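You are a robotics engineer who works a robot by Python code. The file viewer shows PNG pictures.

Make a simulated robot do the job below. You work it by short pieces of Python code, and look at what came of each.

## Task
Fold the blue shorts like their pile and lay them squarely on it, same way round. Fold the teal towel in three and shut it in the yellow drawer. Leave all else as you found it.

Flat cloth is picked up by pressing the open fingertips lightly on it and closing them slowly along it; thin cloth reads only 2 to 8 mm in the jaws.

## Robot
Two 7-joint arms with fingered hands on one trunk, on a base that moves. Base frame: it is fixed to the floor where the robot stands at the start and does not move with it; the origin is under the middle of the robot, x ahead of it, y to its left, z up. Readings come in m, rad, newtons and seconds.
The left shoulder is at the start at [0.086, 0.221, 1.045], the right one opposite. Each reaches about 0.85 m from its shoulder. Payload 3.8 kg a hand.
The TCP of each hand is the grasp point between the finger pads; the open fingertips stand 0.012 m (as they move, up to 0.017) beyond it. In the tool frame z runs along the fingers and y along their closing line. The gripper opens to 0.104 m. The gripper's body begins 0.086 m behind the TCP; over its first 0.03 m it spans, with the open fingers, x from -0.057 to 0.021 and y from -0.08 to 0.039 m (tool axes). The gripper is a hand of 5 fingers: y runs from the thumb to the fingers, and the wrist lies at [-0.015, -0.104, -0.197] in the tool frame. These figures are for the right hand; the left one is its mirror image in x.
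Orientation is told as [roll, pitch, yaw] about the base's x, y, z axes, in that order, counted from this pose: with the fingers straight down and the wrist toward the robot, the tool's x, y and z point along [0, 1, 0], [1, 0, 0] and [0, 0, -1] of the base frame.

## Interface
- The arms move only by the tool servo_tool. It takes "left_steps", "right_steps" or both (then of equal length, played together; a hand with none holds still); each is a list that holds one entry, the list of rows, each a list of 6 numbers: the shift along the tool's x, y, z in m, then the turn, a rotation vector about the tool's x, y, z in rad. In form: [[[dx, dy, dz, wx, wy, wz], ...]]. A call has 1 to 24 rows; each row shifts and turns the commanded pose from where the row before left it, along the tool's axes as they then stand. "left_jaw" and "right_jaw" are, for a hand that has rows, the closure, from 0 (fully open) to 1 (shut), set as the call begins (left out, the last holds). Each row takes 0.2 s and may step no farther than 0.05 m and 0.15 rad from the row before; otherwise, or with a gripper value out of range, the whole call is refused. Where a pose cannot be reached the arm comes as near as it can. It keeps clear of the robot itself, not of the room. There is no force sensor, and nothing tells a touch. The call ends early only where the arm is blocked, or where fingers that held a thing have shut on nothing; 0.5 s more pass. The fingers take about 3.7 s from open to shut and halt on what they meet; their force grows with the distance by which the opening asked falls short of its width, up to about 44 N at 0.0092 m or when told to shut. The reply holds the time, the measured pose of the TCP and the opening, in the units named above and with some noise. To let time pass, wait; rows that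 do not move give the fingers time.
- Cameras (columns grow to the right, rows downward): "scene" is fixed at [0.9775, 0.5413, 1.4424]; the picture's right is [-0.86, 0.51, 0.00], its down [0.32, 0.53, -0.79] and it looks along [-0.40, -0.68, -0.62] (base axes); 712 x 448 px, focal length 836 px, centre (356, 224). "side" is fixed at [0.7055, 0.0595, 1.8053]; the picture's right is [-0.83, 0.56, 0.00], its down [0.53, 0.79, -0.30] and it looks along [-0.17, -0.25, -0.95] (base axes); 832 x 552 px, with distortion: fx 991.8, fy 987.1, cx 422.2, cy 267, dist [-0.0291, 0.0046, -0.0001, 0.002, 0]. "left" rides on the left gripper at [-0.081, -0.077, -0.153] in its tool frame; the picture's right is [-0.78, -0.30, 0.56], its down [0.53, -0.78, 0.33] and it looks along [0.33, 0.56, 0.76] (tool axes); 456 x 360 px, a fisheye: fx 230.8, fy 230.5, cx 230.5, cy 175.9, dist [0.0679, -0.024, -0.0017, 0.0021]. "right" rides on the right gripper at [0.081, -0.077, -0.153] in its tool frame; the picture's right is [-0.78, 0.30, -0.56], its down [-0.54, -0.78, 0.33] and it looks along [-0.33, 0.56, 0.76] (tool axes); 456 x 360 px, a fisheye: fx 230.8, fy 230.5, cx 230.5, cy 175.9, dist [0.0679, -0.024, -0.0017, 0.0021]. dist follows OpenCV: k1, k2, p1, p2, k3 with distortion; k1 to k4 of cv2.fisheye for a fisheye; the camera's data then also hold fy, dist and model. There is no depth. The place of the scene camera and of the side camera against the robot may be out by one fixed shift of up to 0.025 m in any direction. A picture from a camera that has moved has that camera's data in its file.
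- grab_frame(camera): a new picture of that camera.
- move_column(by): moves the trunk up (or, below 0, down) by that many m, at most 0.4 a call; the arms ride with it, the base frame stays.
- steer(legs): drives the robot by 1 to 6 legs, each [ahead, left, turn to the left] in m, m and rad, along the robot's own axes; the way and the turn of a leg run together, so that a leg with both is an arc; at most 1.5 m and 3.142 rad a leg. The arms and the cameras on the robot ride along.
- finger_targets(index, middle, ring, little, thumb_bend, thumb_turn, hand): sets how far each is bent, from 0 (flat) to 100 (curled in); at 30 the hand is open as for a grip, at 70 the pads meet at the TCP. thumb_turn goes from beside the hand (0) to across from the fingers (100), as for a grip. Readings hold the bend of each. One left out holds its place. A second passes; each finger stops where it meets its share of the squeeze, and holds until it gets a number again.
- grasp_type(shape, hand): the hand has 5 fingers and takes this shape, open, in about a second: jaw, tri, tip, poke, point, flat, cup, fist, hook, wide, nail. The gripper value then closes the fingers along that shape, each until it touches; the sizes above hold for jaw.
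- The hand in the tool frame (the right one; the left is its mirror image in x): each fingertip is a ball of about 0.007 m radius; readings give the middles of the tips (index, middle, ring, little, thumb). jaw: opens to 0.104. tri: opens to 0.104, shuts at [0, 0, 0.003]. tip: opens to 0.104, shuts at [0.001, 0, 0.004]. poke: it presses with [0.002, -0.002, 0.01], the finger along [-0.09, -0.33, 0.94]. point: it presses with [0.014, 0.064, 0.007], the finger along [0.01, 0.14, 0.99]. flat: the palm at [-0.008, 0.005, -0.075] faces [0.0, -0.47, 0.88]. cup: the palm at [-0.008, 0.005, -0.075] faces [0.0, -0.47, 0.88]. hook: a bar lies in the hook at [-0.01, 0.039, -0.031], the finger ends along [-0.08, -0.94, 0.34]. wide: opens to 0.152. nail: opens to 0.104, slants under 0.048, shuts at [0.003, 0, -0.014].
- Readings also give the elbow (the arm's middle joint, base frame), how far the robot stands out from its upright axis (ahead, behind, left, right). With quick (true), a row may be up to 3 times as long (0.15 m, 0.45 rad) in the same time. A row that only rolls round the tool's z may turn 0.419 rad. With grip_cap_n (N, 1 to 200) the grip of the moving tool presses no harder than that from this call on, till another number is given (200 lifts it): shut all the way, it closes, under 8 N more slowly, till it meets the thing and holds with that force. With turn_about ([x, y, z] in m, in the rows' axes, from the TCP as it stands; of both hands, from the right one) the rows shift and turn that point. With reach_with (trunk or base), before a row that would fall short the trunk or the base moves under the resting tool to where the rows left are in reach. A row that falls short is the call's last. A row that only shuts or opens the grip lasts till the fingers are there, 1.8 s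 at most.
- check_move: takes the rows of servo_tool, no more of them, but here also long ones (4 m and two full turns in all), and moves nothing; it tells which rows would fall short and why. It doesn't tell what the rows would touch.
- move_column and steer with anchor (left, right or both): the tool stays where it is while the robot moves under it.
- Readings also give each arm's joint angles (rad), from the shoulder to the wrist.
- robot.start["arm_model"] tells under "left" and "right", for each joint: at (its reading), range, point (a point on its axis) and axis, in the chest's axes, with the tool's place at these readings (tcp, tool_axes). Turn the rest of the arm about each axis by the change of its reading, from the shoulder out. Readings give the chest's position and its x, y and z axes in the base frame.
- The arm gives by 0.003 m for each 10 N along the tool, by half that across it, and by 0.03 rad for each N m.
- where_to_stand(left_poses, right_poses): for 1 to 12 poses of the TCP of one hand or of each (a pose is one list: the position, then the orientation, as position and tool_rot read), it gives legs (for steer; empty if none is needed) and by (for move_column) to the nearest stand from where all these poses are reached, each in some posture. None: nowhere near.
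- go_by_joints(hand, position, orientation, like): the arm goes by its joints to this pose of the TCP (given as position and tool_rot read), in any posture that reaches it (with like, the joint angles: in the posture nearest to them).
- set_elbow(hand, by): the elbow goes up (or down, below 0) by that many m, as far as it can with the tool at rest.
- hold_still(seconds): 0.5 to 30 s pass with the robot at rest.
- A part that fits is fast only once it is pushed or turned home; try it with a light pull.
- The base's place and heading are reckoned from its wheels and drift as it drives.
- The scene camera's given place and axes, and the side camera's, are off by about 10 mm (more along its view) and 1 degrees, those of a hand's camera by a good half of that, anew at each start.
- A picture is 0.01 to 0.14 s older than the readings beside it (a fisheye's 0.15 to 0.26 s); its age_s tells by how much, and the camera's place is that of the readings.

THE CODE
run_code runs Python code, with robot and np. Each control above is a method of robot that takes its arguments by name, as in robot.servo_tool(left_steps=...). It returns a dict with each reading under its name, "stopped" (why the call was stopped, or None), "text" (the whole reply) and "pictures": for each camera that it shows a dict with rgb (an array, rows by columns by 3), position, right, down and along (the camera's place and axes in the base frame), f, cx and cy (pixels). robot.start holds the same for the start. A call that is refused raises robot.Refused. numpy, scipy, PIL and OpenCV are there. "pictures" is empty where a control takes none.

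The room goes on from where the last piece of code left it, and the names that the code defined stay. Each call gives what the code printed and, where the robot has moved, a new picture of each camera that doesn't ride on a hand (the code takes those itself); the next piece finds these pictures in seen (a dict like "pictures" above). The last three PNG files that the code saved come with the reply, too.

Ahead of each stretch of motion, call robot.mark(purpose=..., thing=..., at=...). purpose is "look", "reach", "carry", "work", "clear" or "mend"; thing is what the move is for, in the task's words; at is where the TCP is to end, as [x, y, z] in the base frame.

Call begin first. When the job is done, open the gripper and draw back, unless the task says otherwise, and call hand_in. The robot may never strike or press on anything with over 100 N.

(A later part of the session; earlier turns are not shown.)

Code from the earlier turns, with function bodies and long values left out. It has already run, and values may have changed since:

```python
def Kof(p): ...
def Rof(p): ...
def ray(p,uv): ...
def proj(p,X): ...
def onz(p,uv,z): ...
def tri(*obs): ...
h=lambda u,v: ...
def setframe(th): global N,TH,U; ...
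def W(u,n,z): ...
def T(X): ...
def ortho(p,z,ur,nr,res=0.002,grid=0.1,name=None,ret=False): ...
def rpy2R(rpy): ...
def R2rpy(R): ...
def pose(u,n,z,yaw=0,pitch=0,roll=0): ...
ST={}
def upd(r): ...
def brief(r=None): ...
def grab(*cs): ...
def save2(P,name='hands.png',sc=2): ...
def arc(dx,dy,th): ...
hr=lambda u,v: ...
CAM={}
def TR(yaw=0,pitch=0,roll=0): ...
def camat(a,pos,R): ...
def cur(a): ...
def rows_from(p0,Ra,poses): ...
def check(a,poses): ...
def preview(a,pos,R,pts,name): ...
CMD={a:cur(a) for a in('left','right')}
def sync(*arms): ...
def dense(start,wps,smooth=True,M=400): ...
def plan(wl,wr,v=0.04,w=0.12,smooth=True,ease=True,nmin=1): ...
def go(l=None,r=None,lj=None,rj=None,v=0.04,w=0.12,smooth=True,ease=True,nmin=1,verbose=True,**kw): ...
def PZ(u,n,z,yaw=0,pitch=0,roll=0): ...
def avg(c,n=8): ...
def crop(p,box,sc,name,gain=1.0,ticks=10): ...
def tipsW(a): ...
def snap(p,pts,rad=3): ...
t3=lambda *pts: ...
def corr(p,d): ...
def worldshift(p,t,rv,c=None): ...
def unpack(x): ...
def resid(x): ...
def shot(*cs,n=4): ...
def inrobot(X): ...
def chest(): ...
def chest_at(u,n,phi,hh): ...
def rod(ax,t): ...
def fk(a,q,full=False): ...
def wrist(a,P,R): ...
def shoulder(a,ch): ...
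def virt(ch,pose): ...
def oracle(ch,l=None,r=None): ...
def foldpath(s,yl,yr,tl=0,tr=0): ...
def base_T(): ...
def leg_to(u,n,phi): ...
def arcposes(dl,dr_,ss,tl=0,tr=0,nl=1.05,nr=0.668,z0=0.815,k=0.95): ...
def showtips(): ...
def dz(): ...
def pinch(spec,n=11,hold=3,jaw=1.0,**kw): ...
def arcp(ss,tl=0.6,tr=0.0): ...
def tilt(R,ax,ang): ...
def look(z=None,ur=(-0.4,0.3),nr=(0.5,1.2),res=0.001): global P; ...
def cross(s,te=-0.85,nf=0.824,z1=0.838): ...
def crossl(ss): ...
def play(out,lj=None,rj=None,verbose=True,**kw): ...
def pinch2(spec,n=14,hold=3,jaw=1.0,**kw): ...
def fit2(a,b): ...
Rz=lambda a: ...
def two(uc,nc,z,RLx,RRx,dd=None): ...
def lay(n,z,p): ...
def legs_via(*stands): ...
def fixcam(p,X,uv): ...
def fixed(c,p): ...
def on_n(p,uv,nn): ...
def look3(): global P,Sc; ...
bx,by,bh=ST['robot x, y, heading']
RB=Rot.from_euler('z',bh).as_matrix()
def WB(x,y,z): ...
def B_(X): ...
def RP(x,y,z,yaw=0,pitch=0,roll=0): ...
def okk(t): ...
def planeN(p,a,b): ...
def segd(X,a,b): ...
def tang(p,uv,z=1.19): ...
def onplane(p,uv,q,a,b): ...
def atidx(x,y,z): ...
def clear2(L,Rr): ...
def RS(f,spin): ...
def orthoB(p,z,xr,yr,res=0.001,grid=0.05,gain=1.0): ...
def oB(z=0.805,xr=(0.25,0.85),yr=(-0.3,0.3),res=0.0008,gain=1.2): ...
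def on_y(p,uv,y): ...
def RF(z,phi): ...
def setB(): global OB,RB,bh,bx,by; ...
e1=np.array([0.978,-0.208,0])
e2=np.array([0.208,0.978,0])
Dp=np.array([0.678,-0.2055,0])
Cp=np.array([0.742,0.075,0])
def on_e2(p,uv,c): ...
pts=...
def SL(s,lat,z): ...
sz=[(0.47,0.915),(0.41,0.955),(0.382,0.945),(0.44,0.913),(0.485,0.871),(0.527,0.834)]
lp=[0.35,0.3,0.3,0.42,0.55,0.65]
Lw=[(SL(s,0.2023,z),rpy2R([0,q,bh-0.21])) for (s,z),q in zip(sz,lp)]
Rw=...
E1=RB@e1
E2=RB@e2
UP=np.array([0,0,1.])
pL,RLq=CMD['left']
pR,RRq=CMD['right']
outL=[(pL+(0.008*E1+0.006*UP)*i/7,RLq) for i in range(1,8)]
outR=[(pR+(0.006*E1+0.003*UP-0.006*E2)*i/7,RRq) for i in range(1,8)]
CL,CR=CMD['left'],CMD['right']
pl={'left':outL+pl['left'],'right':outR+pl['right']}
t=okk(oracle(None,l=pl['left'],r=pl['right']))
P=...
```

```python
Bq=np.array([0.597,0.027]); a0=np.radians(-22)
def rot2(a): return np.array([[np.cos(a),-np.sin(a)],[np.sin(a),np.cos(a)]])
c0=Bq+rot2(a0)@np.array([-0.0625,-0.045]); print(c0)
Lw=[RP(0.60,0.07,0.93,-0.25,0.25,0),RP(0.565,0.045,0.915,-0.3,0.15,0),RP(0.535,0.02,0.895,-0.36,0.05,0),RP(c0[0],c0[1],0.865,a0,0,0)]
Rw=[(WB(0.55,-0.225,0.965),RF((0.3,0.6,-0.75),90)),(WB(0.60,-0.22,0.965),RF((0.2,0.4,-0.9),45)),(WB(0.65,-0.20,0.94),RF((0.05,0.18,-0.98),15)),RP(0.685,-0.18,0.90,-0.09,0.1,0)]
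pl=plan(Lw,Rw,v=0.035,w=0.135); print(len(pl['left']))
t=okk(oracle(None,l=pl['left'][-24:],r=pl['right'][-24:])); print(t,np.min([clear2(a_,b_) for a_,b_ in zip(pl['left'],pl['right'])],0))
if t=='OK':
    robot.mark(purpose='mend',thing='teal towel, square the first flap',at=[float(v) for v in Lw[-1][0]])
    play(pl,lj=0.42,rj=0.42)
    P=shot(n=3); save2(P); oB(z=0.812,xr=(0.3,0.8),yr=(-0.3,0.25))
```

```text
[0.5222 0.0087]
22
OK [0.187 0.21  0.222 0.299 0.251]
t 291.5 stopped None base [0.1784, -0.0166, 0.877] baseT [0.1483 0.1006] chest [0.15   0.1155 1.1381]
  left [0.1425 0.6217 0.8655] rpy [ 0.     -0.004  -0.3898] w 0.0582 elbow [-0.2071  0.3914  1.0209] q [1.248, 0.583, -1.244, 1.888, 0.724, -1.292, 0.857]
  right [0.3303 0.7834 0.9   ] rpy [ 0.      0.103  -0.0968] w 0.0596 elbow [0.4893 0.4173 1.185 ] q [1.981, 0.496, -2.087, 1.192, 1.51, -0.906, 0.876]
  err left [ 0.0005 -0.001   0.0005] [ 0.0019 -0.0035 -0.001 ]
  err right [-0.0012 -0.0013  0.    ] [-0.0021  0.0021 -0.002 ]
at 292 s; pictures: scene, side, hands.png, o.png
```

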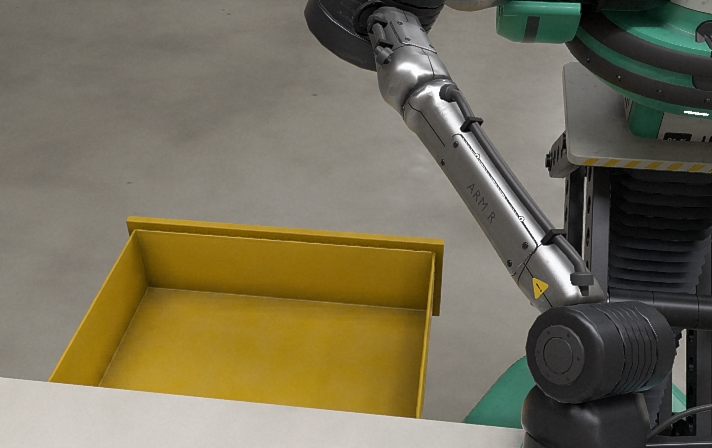

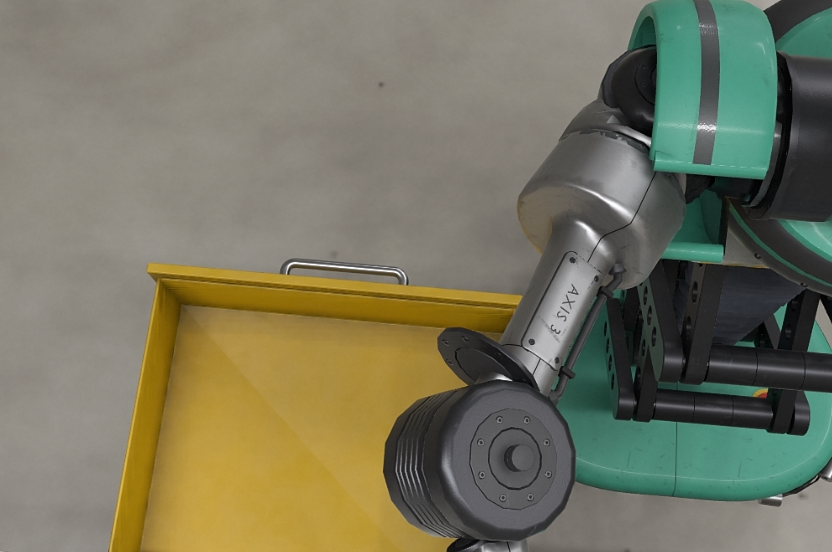

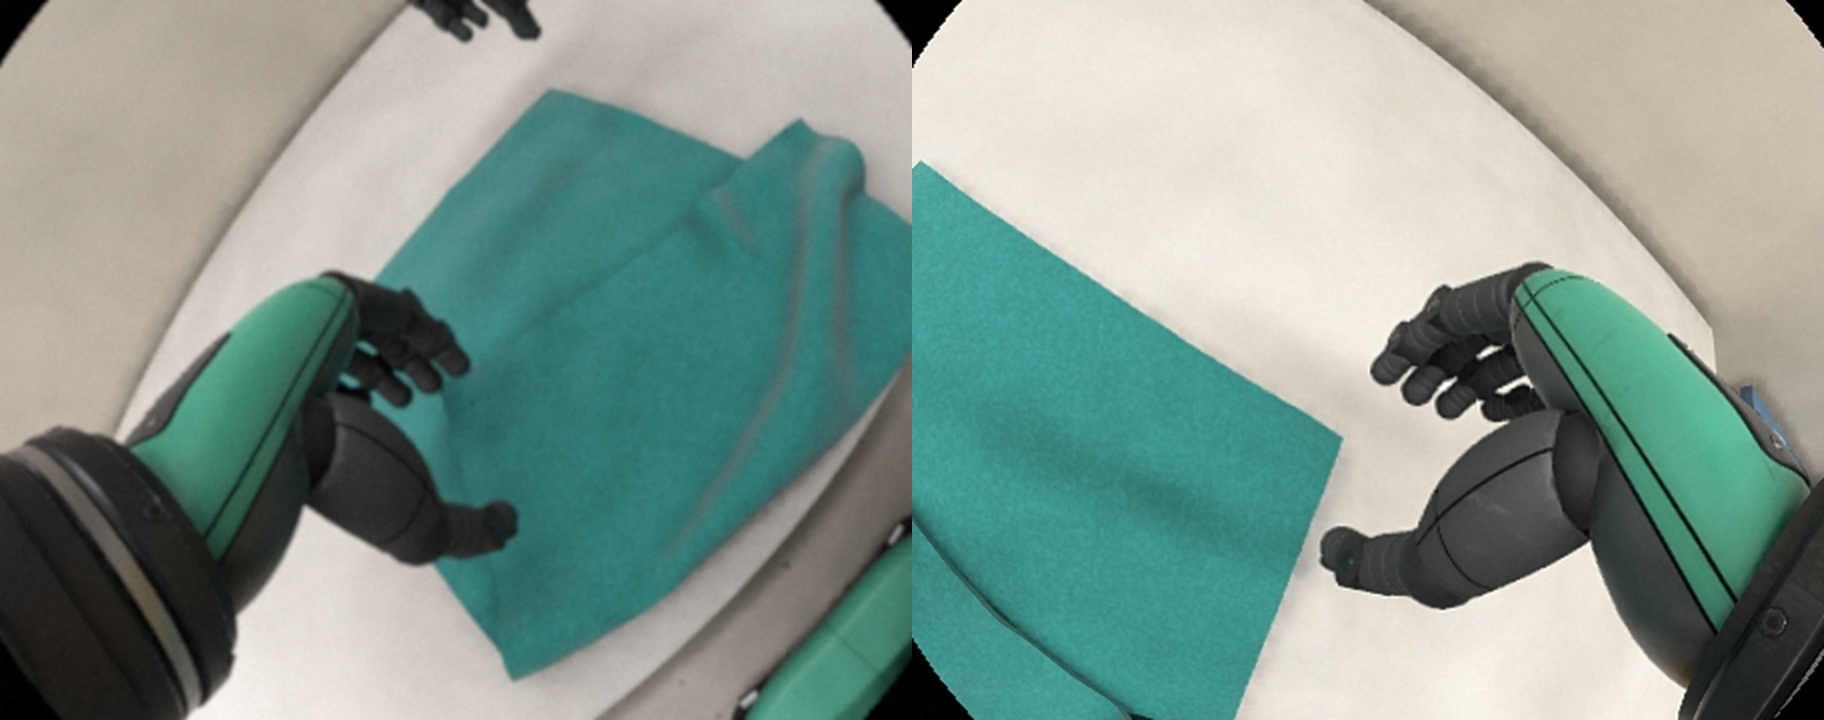

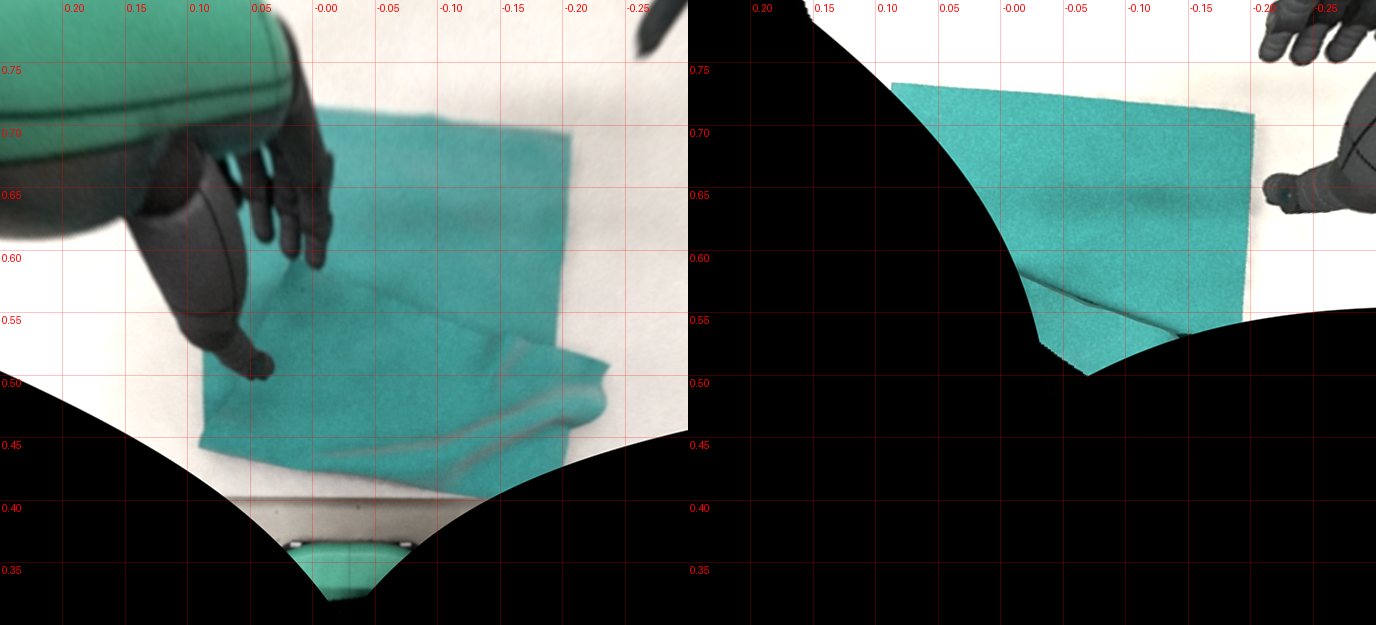

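```python
Lw=[RP(c0[0],c0[1],0.84,a0,0,0),RP(c0[0],c0[1],0.8205,a0,0,0)]
Rw=[RP(0.688,-0.17,0.845,-0.09,0.1,0),RP(0.688,-0.168,0.8195,-0.09,0.1,0)]
f0={a:np.array(ST[a+'_fingertips']) for a in('left','right')}
go(l=Lw,r=Rw,rj=0.5,v=0.016)
for a in('left','right'): print(a,(np.array(ST[a+'_fingertips'])).tolist(),tipsW(a)[:,2].round(4),ST[a+'_bend'])
print(f0['left'].tolist())
P=shot(n=3); save2(P)
```

```text
t 293.5 stopped None base [0.1784, -0.0166, 0.877] baseT [0.1483 0.1006] chest [0.1499 0.1156 1.1379]
  left [0.1425 0.6227 0.8213] rpy [-0.002  -0.002  -0.3898] w 0.0582 elbow [-0.205   0.3829  1.0028] q [1.178, 0.576, -1.283, 1.841, 0.644, -1.211, 0.864]
  right [0.3186 0.7871 0.8197] rpy [ 0.003   0.1    -0.0958] w 0.0521 elbow [0.4685 0.43   1.146 ] q [1.836, 0.421, -2.128, 1.1, 1.438, -0.782, 0.948]
  err left [ 0.0005 -0.      0.0008] [-0.0008 -0.0027 -0.001 ]
  err right [-0.0009 -0.0006  0.0002] [ 0.0021  0.0021 -0.0013]
left [[-0.0065, 0.0374, 0.0046], [0.0112, 0.0381, 0.0038], [0.0273, 0.0372, 0.0005], [0.043, 0.0401, -0.0128], [-0.0004, -0.0379, 0.0033]] [0.8168 0.8176 0.8208 0.8341 0.8179] [47.0, 47.0, 47.0, 46.0, 50.0, 100.0]
right [[0.0053, 0.033, 0.0044], [-0.0111, 0.0326, 0.004], [-0.0266, 0.0338, 0.0002], [-0.0418, 0.0369, -0.0123], [0.0001, -0.0343, 0.0034]] [0.812  0.8124 0.816  0.8281 0.8197] [50.0, 50.0, 50.0, 50.0, 50.0, 100.0]
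[[-0.0065, 0.0374, 0.0046], [0.0112, 0.0381, 0.0038], [0.0273, 0.0372, 0.0005], [0.043, 0.0401, -0.0128], [-0.0004, -0.0379, 0.0033]]
at 293 s; pictures: scene, side, hands.png
```

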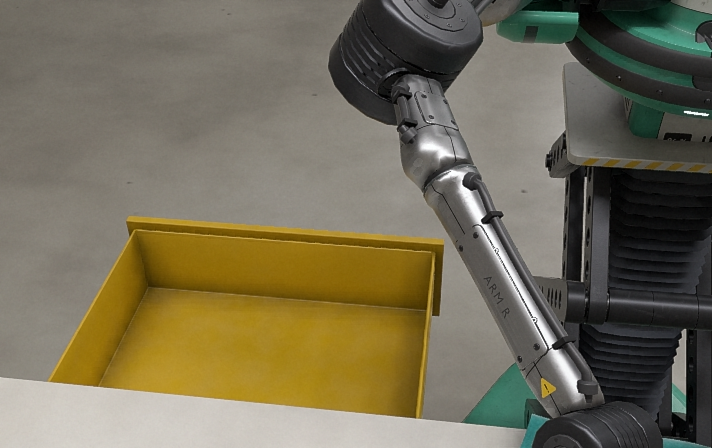

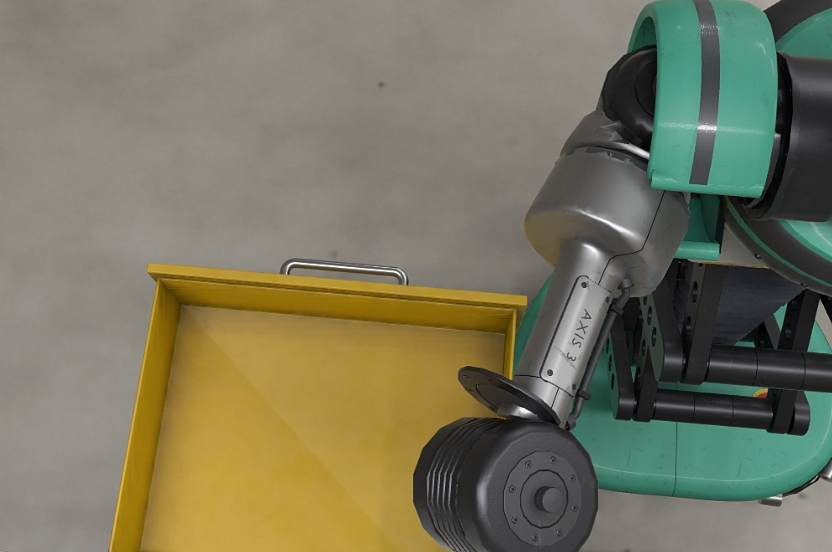

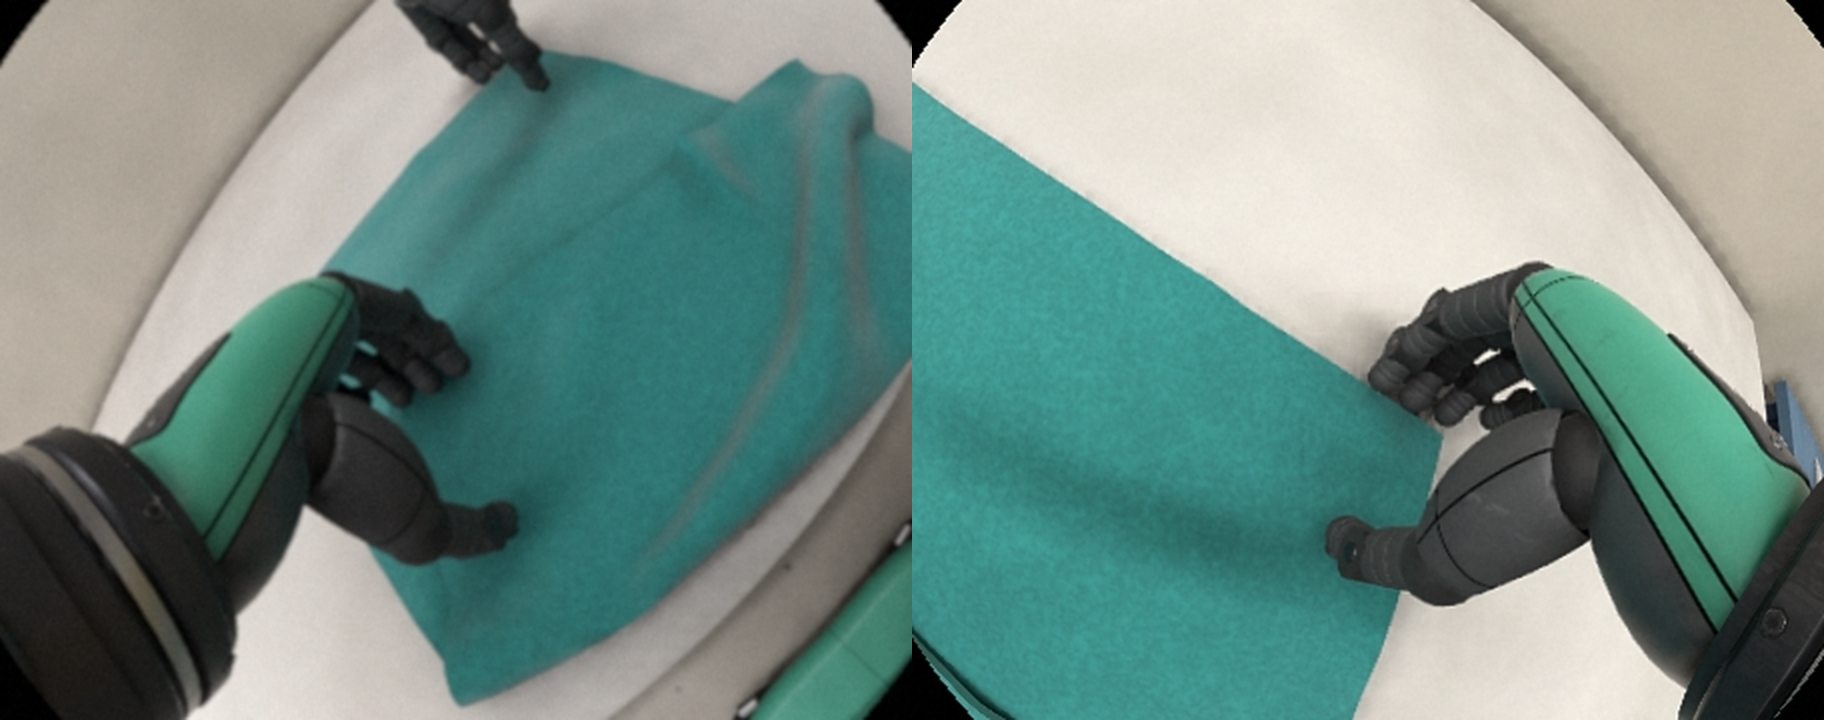

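```python
def touch():
    for a in('left','right'):
        f=np.array(ST[a+'_fingertips']); print(a,'dtips',((f-f0[a])*1000).round(1).tolist(),'z',tipsW(a)[:,2].round(4),'zerr',round((cur(a)[0]-CMD[a][0])[2]*1000,1))
f0={a:np.array(ST[a+'_fingertips']) for a in('left','right')}
play({'left':[RP(c0[0],c0[1],0.819,a0,0,0),RP(c0[0],c0[1],0.817,a0,0,0)],'right':[RP(0.695,-0.169,0.8195,-0.09,0.1,0),RP(0.695,-0.169,0.8155,-0.09,0.1,0)]})
touch()
P=shot(n=2); save2(P)
```

```text
t 294.3 stopped None base [0.1784, -0.0166, 0.877] baseT [0.1483 0.1006] chest [0.1498 0.1151 1.1381]
  left [0.1426 0.622  0.8179] rpy [-0.002  -0.004  -0.3898] w 0.0582 elbow [-0.2047  0.3822  1.001 ] q [1.171, 0.576, -1.285, 1.84, 0.635, -1.204, 0.866]
  right [0.3194 0.7945 0.8184] rpy [ 0.006   0.094  -0.0978] w 0.0515 elbow [0.4631 0.432  1.1409] q [1.815, 0.401, -2.114, 1.047, 1.452, -0.777, 0.916]
  err left [ 0.0006 -0.0007  0.0009] [ 0.0001 -0.0045 -0.001 ]
  err right [-0.0012 -0.0003  0.0029] [ 0.0085 -0.     -0.0036]
left dtips [[0.0, 0.0, 0.0], [0.0, 0.0, 0.0], [0.0, 0.0, 0.0], [0.0, 0.0, 0.0], [0.0, 0.0, 0.0]] z [0.8135 0.8142 0.8175 0.8308 0.8144] zerr 0.9
right dtips [[0.8, -1.1, 0.3], [0.0, 0.0, 0.0], [0.0, 0.0, 0.0], [0.0, 0.0, 0.0], [0.0, 0.0, 0.0]] z [0.8108 0.8113 0.8149 0.8269 0.8182] zerr 2.9
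at 294 s; pictures: scene, side, hands.png
```

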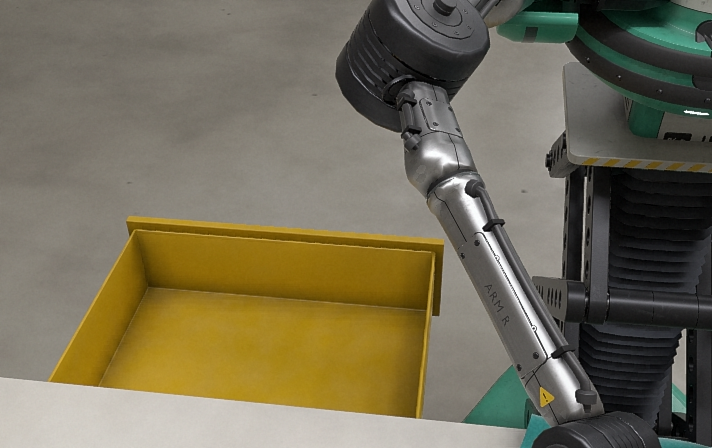

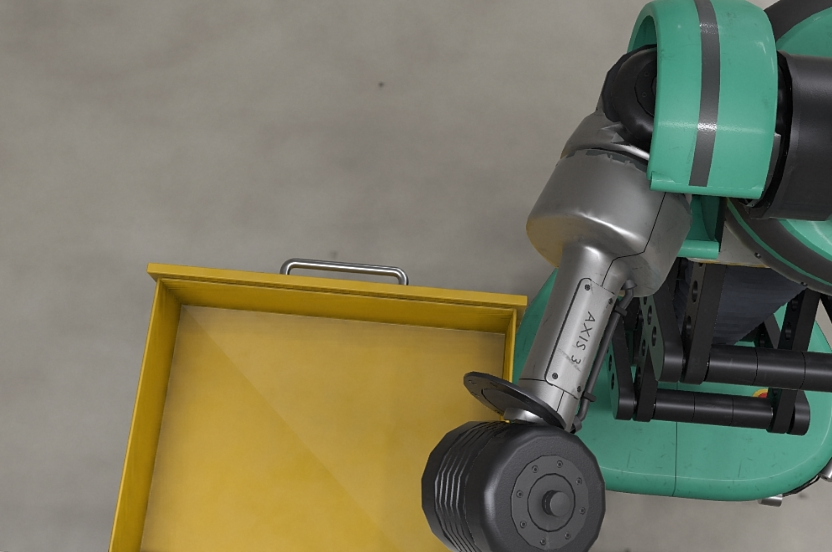

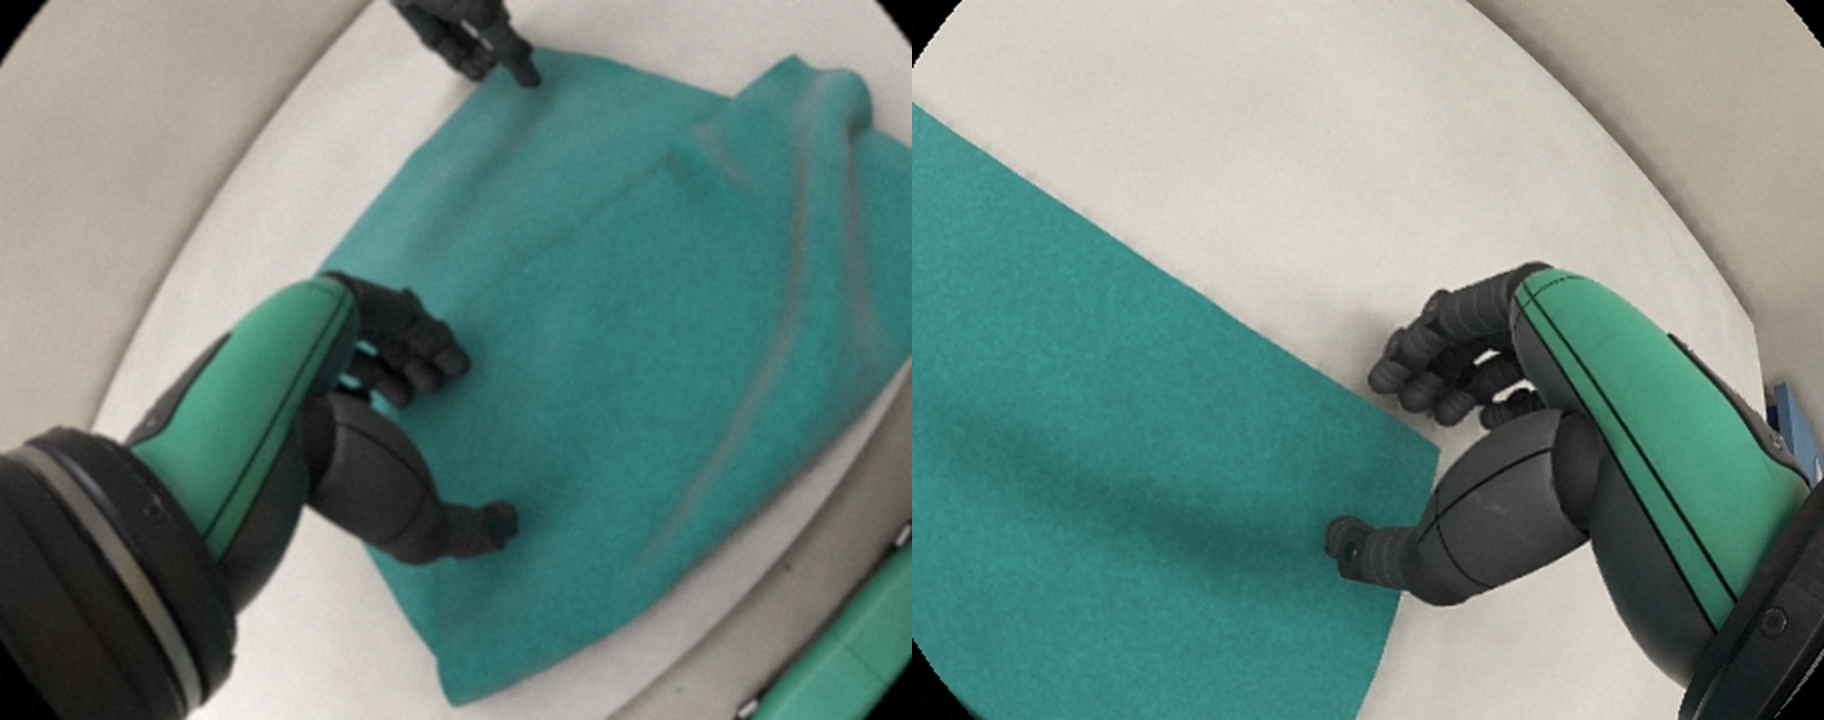

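```python
play({'left':[RP(c0[0],c0[1],0.816,a0,0,0),RP(c0[0],c0[1],0.8145,a0,0,0)],'right':[RP(0.695,-0.169,0.8150,-0.09,0.06,0),RP(0.695,-0.169,0.8138,-0.09,0.025,0)]})
touch()
```

```text
t 295.2 stopped None base [0.1784, -0.0166, 0.877] baseT [0.1483 0.1006] chest [0.1498 0.1146 1.139 ]
  left [0.1426 0.6221 0.8169] rpy [-0.002  -0.005  -0.3898] w 0.0624 elbow [-0.2047  0.3822  1.001 ] q [1.166, 0.574, -1.288, 1.836, 0.632, -1.199, 0.866]
  right [0.3197 0.794  0.8161] rpy [ 0.003   0.021  -0.0998] w 0.0526 elbow [0.474  0.4281 1.142 ] q [1.819, 0.438, -2.124, 1.138, 1.288, -0.735, 1.068]
  err left [ 0.0006 -0.0007  0.0024] [ 0.0006 -0.0054 -0.001 ]
  err right [-0.0008 -0.0007  0.0023] [ 0.0049 -0.0007 -0.0051]
left dtips [[0.0, 0.0, 0.0], [0.5, -1.5, 0.5], [0.0, 0.0, 0.0], [0.0, 0.0, 0.0], [1.1, -0.2, 0.8]] z [0.8125 0.8128 0.8165 0.8298 0.8126] zerr 2.4
right dtips [[1.1, 1.6, -0.3], [0.0, 0.0, 0.0], [0.0, 0.0, 0.0], [0.0, 0.0, 0.0], [0.0, 0.0, 0.0]] z [0.8113 0.8114 0.8151 0.8275 0.8134] zerr 2.3
at 295 s; pictures: scene, side
```

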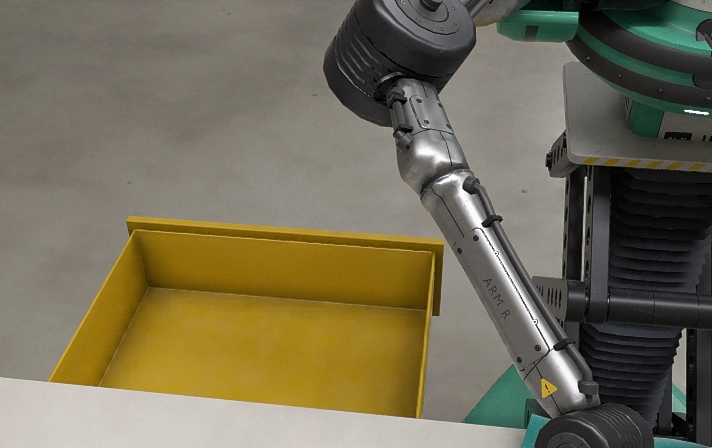

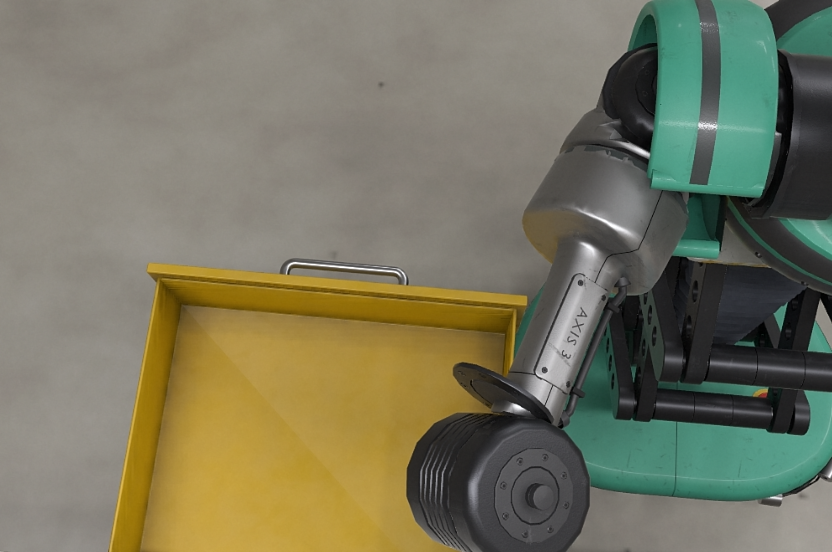

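```python
c1=np.array([0.496,0.058]); a1=np.radians(-4.5)
def sl(k,z=0.8156): c=c0*(1-k)+c1*k; return RP(c[0],c[1],z,a0*(1-k)+a1*k,0,0)
play({'left':[sl(k) for k in(0.04,0.14,0.26,0.38,0.5)]})
touch()
P=shot(n=3); save2(P); oB(z=0.81,xr=(0.3,0.8),yr=(-0.3,0.25))
```

```text
t 296.8 stopped None base [0.1784, -0.0166, 0.877] baseT [0.1483 0.1006] chest [0.1498 0.1147 1.1389]
  left [0.1178 0.6098 0.8166] rpy [-0.002  -0.002  -0.2398] w 0.0356 elbow [-0.2186  0.3706  0.9971] q [1.127, 0.63, -1.269, 1.927, 0.559, -1.299, 1.019]
  right [0.319  0.7941 0.8166] rpy [ 0.004   0.025  -0.0998] w 0.0526 elbow [0.474  0.4281 1.142 ] q [1.819, 0.438, -2.122, 1.138, 1.295, -0.738, 1.063]
  err left [ 0.0005 -0.      0.001 ] [-0.0004 -0.0028 -0.0037]
left dtips [[0.9, -13.8, -1.1], [0.2, -13.8, -1.2], [-0.6, -18.7, 0.0], [-0.5, -19.9, 0.7], [0.0, 12.8, -0.5]] z [0.8132 0.814  0.8161 0.8287 0.8138] zerr 1.0
right dtips [[0.6, -0.8, -0.6], [0.0, 0.0, 0.0], [0.0, 0.0, 0.0], [0.0, 0.0, 0.0], [0.1, 0.3, 0.6]] z [0.812  0.8117 0.8154 0.8278 0.8135] zerr 2.8
at 297 s; pictures: scene, side, hands.png, o.png
```

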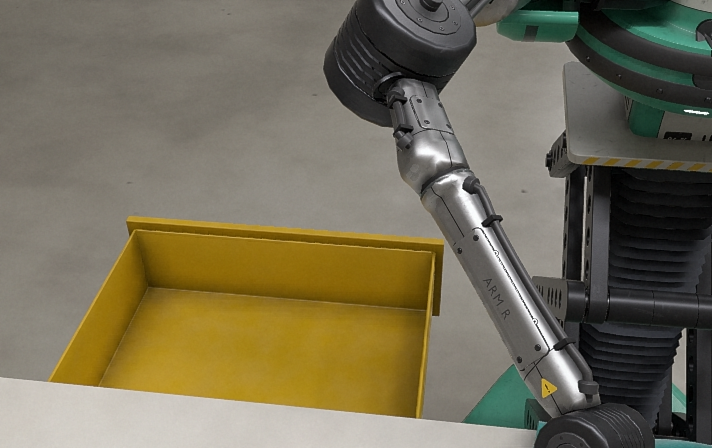

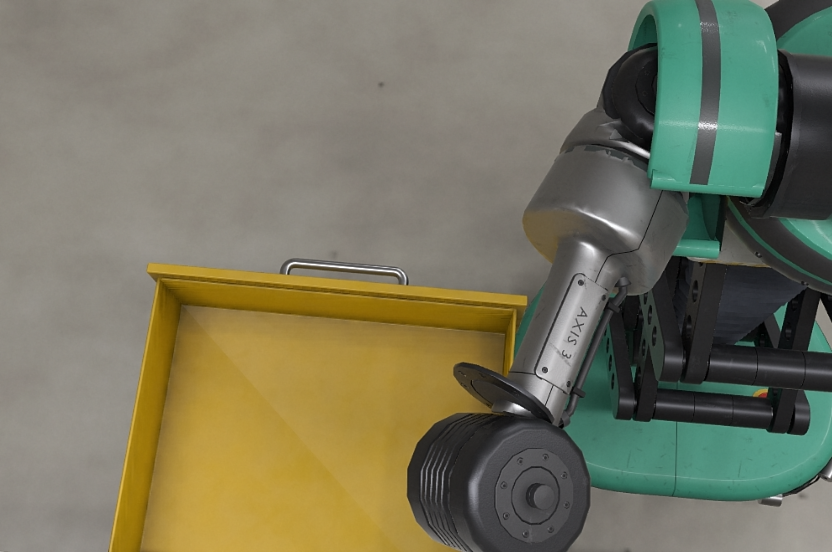

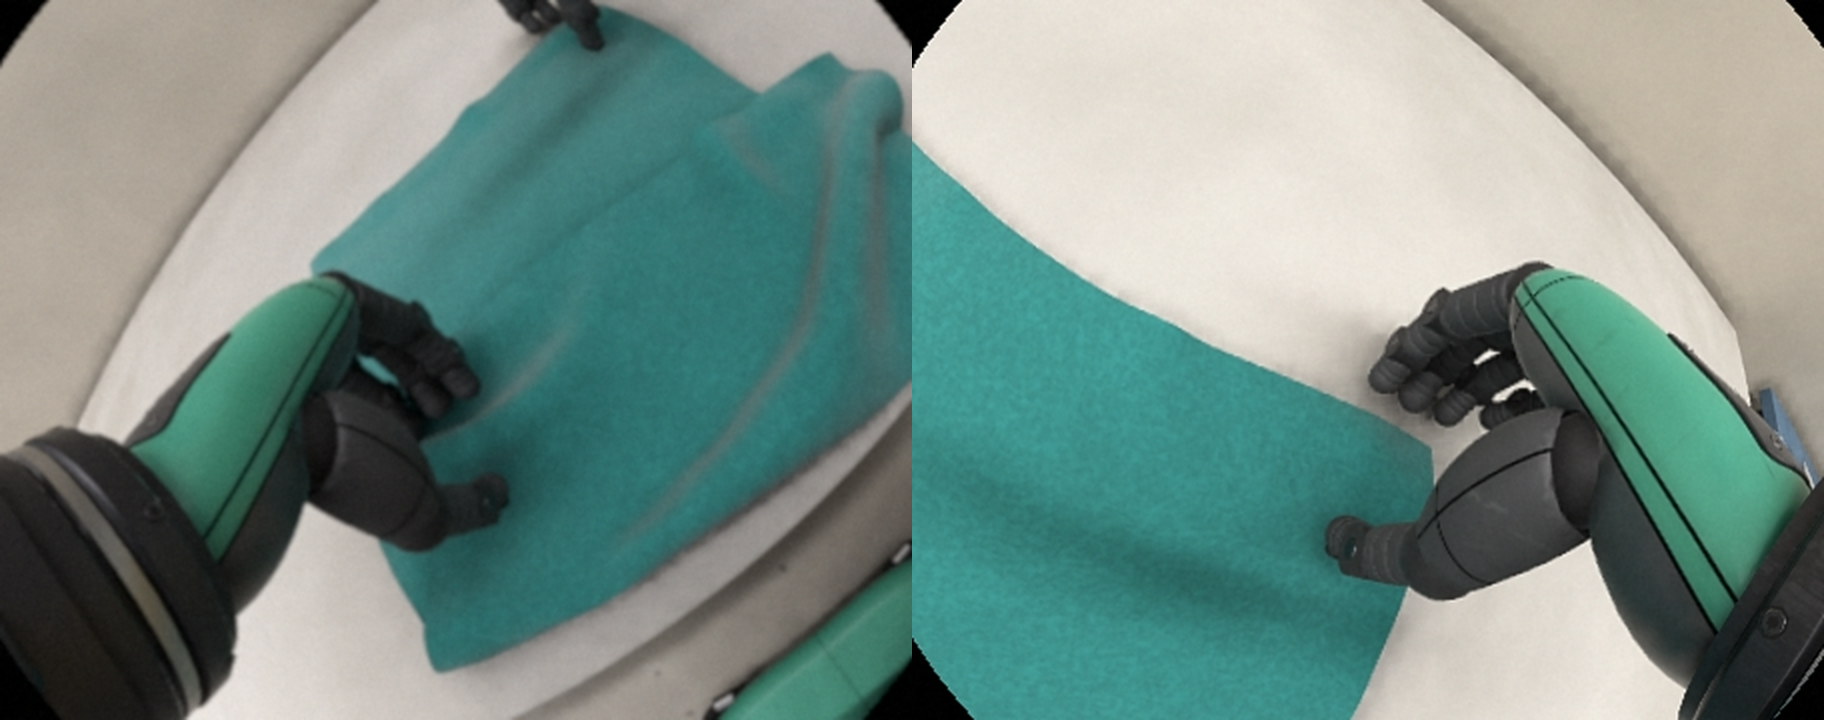

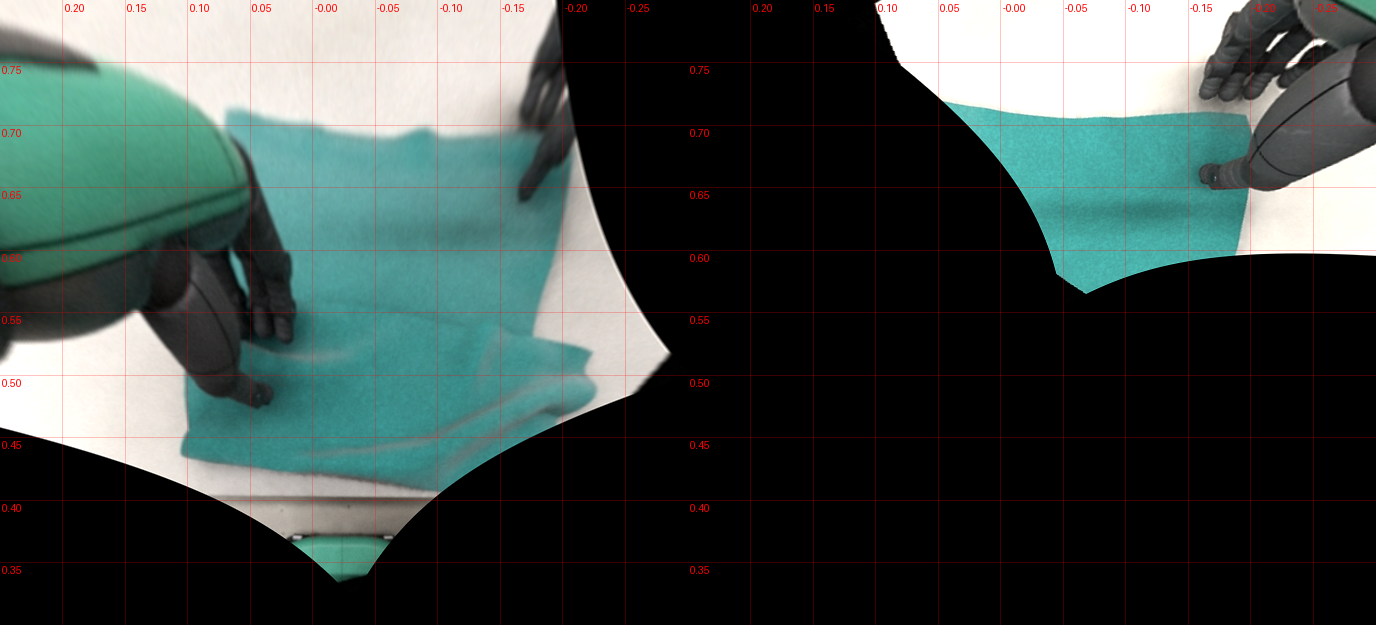

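```python
c=c0*0.5+c1*0.5
Lw=[RP(c[0],c[1],0.83,(a0+a1)/2,0,0),RP(c[0]+0.01,c[1],0.86,(a0+a1)/2,0,0),RP(0.62,0.04,0.885,-0.15,0.02,0),RP(0.70,0.04,0.865,-0.12,0.03,0)]
pl=plan(Lw,None,v=0.025,w=0.1)
t=okk(oracle(None,l=pl['left']+[RP(0.71,0.04,0.812,-0.12,0.04,0)])); print(t,clear2(Lw[-1],CMD['right']),clear2(RP(0.70,0.04,0.812,-0.12,0.03,0),CMD['right']))
```

```text
OK [0.073, 0.144, 0.138, 0.247, 0.215] [0.052, 0.141, 0.143, 0.242, 0.209]
at 297 s; pictures: scene, side
```

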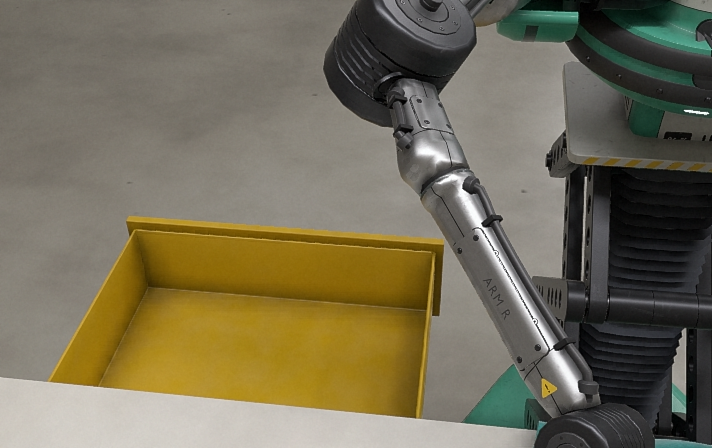

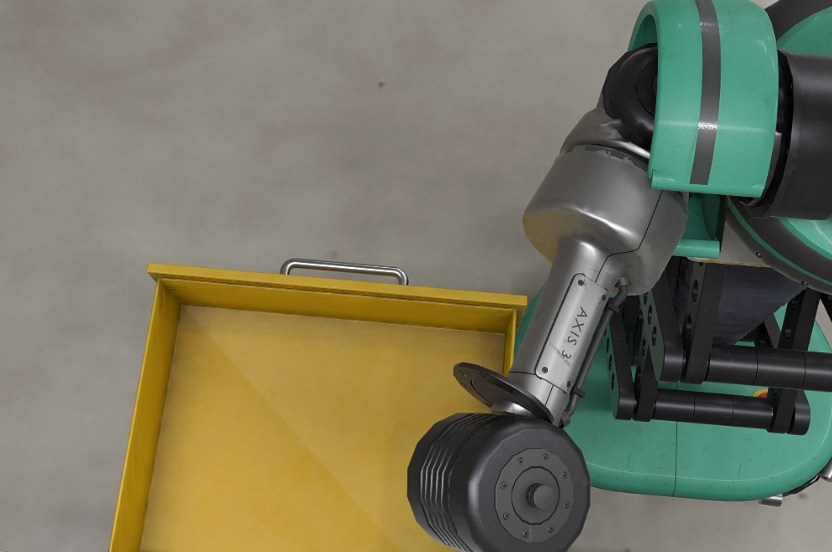

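```python
Lw=[RP(c[0],c[1],0.83,(a0+a1)/2,0,0),RP(c[0]+0.01,c[1]+0.003,0.86,(a0+a1)/2,0,-0.03),RP(0.62,0.045,0.88,-0.22,0.02,-0.12),RP(0.695,0.047,0.855,-0.22,0.03,-0.16)]
pl=plan(Lw,None,v=0.025,w=0.1)
t=okk(oracle(None,l=pl['left']+[RP(0.71,0.047,0.812,-0.22,0.04,-0.16)])); print(t,clear2(Lw[-1],CMD['right']),clear2(RP(0.70,0.047,0.812,-0.22,0.03,-0.16),CMD['right']))
if t=='OK':
    robot.mark(purpose='mend',thing='teal towel, far corners, to lay it anew',at=[float(v) for v in WB(0.70,0.047,0.812)])
    play(pl,lj=0.48)
    P=shot(n=3); save2(P); oB(z=0.805,xr=(0.4,0.8),yr=(-0.3,0.25))
    print(ST['left_fingertips'],ST['right_fingertips'])
```

```text
OK [0.106, 0.184, 0.164, 0.291, 0.22] [0.092, 0.182, 0.175, 0.289, 0.216]
t 299.7 stopped None base [0.1784, -0.0166, 0.877] baseT [0.1483 0.1006] chest [0.1495 0.1153 1.1379]
  left [0.105  0.7952 0.8561] rpy [-0.159   0.03   -0.2268] w 0.0524 elbow [-0.132   0.4275  1.0379] q [1.347, 0.304, -1.108, 1.025, 0.96, -1.033, 0.478]
  right [0.3191 0.7939 0.816 ] rpy [ 0.004   0.023  -0.0998] w 0.0521 elbow [0.474  0.4281 1.142 ] q [1.822, 0.44, -2.122, 1.141, 1.29, -0.738, 1.066]
  err left [ 0.0004 -0.0005  0.0011] [ 0.0008  0.0006 -0.002 ]
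[[-0.0069, 0.0337, 0.0034], [0.0113, 0.0346, 0.0037], [0.027, 0.0347, 0.0001], [0.0435, 0.0364, -0.0128], [0.0002, -0.0353, 0.0033]] [[0.0059, 0.0322, 0.0038], [-0.0111, 0.0326, 0.004], [-0.0266, 0.0338, 0.0002], [-0.0418, 0.0369, -0.0123], [0.0001, -0.0339, 0.0032]]
at 300 s; pictures: scene, side, hands.png, o.png
```

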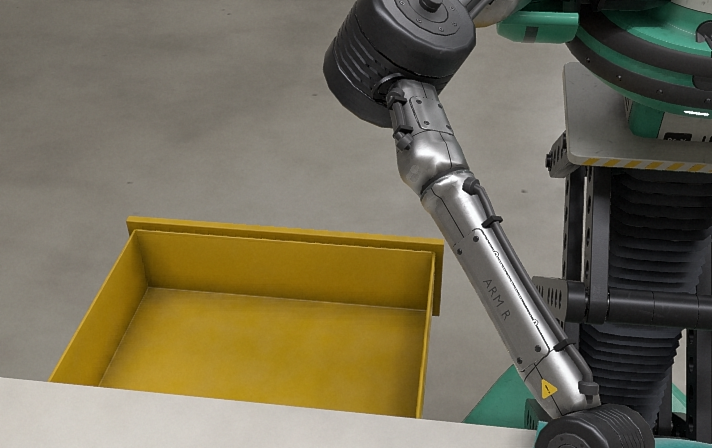

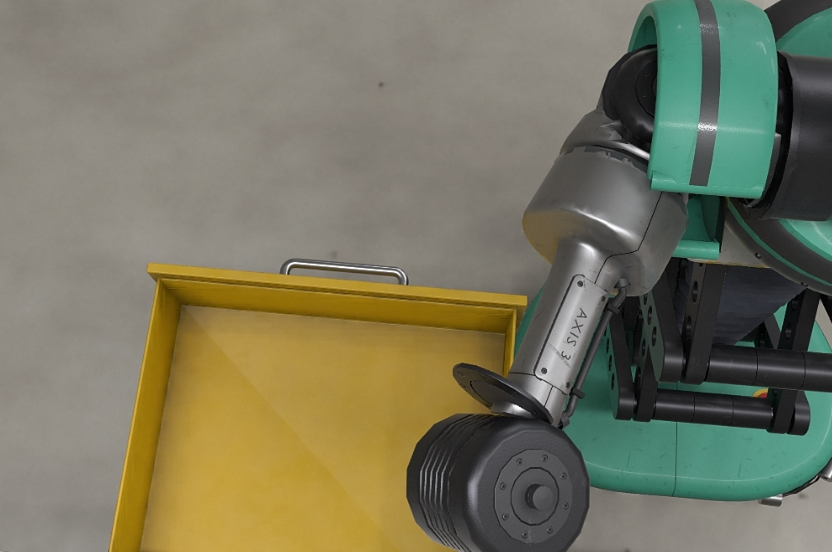

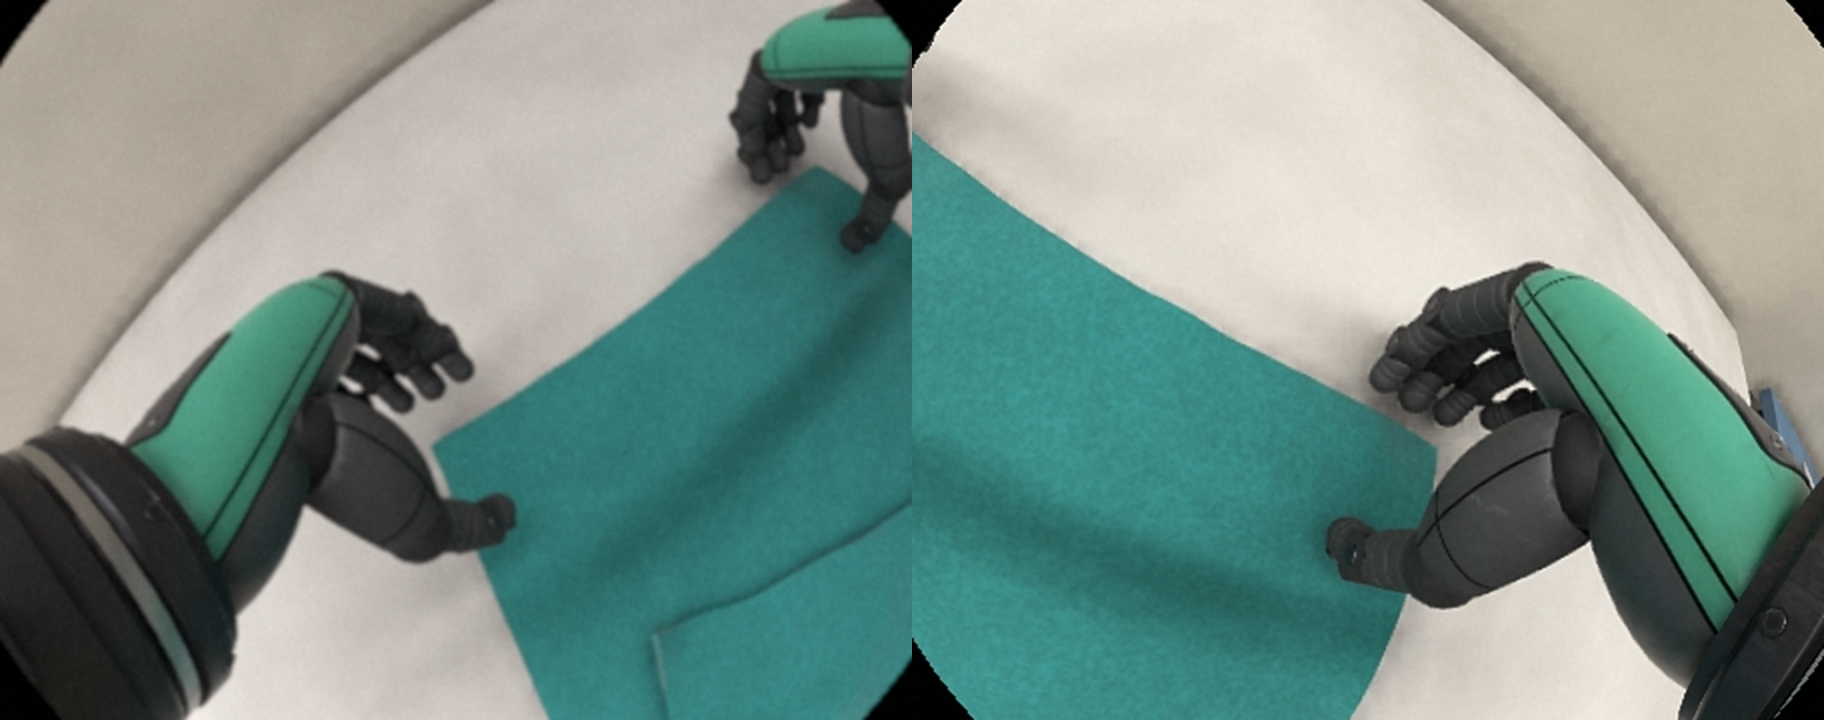

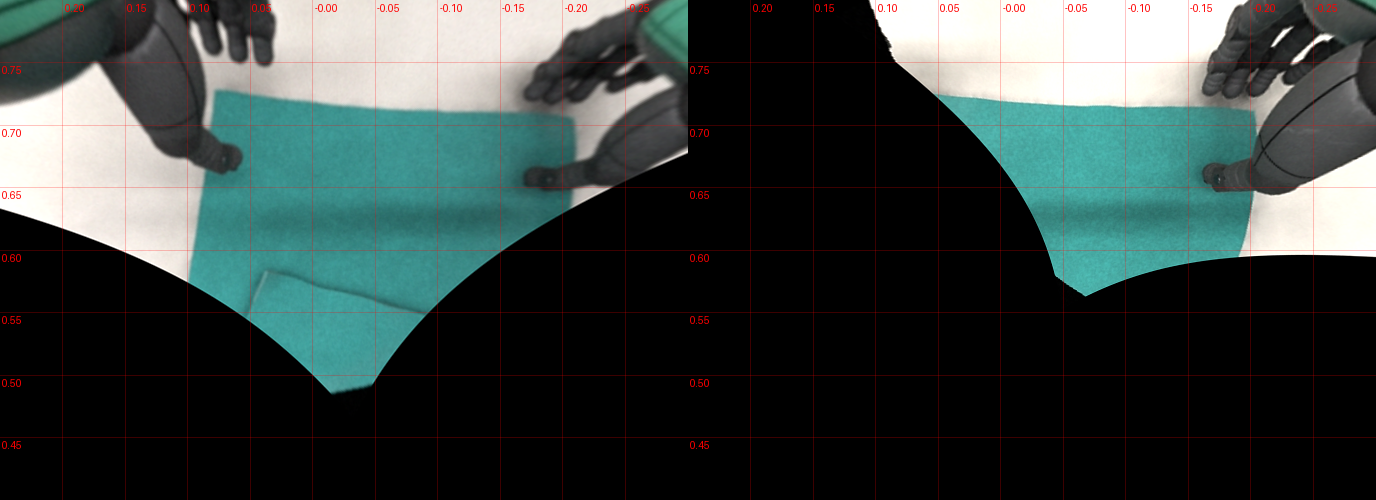

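```python
f0={a:np.array(ST[a+'_fingertips']) for a in('left','right')}
go(l=[RP(0.706,0.047,0.83,-0.2,0.02,-0.15),RP(0.706,0.047,0.8115,-0.2,0.02,-0.15)],v=0.016)
touch()
P=shot(n=2); save2(P)
```

```text
t 300.9 stopped None base [0.1784, -0.0166, 0.877] baseT [0.1483 0.1006] chest [0.1496 0.1152 1.1379]
  left [0.1056 0.8063 0.8128] rpy [-0.155   0.016  -0.2118] w 0.0524 elbow [-0.1136  0.4259  1.0251] q [1.306, 0.243, -1.115, 0.894, 0.93, -0.927, 0.443]
  right [0.3192 0.7939 0.8164] rpy [ 0.004   0.025  -0.0988] w 0.0524 elbow [0.474  0.4281 1.142 ] q [1.822, 0.44, -2.122, 1.141, 1.293, -0.74, 1.063]
  err left [ 0.001  -0.0005  0.0013] [-0.0014 -0.0062 -0.0069]
left dtips [[0.0, 0.0, 0.0], [-0.2, -0.5, -0.3], [0.0, 0.0, 0.0], [0.0, 0.0, 0.0], [0.0, 0.0, 0.0]] z [0.81   0.8072 0.808  0.8181 0.8101] zerr 1.3
right dtips [[0.0, 0.0, 0.0], [0.0, 0.0, 0.0], [0.0, 0.0, 0.0], [0.0, 0.0, 0.0], [0.0, 0.0, 0.0]] z [0.8118 0.8115 0.8152 0.8276 0.814 ] zerr 2.6
at 301 s; pictures: scene, side, hands.png
```

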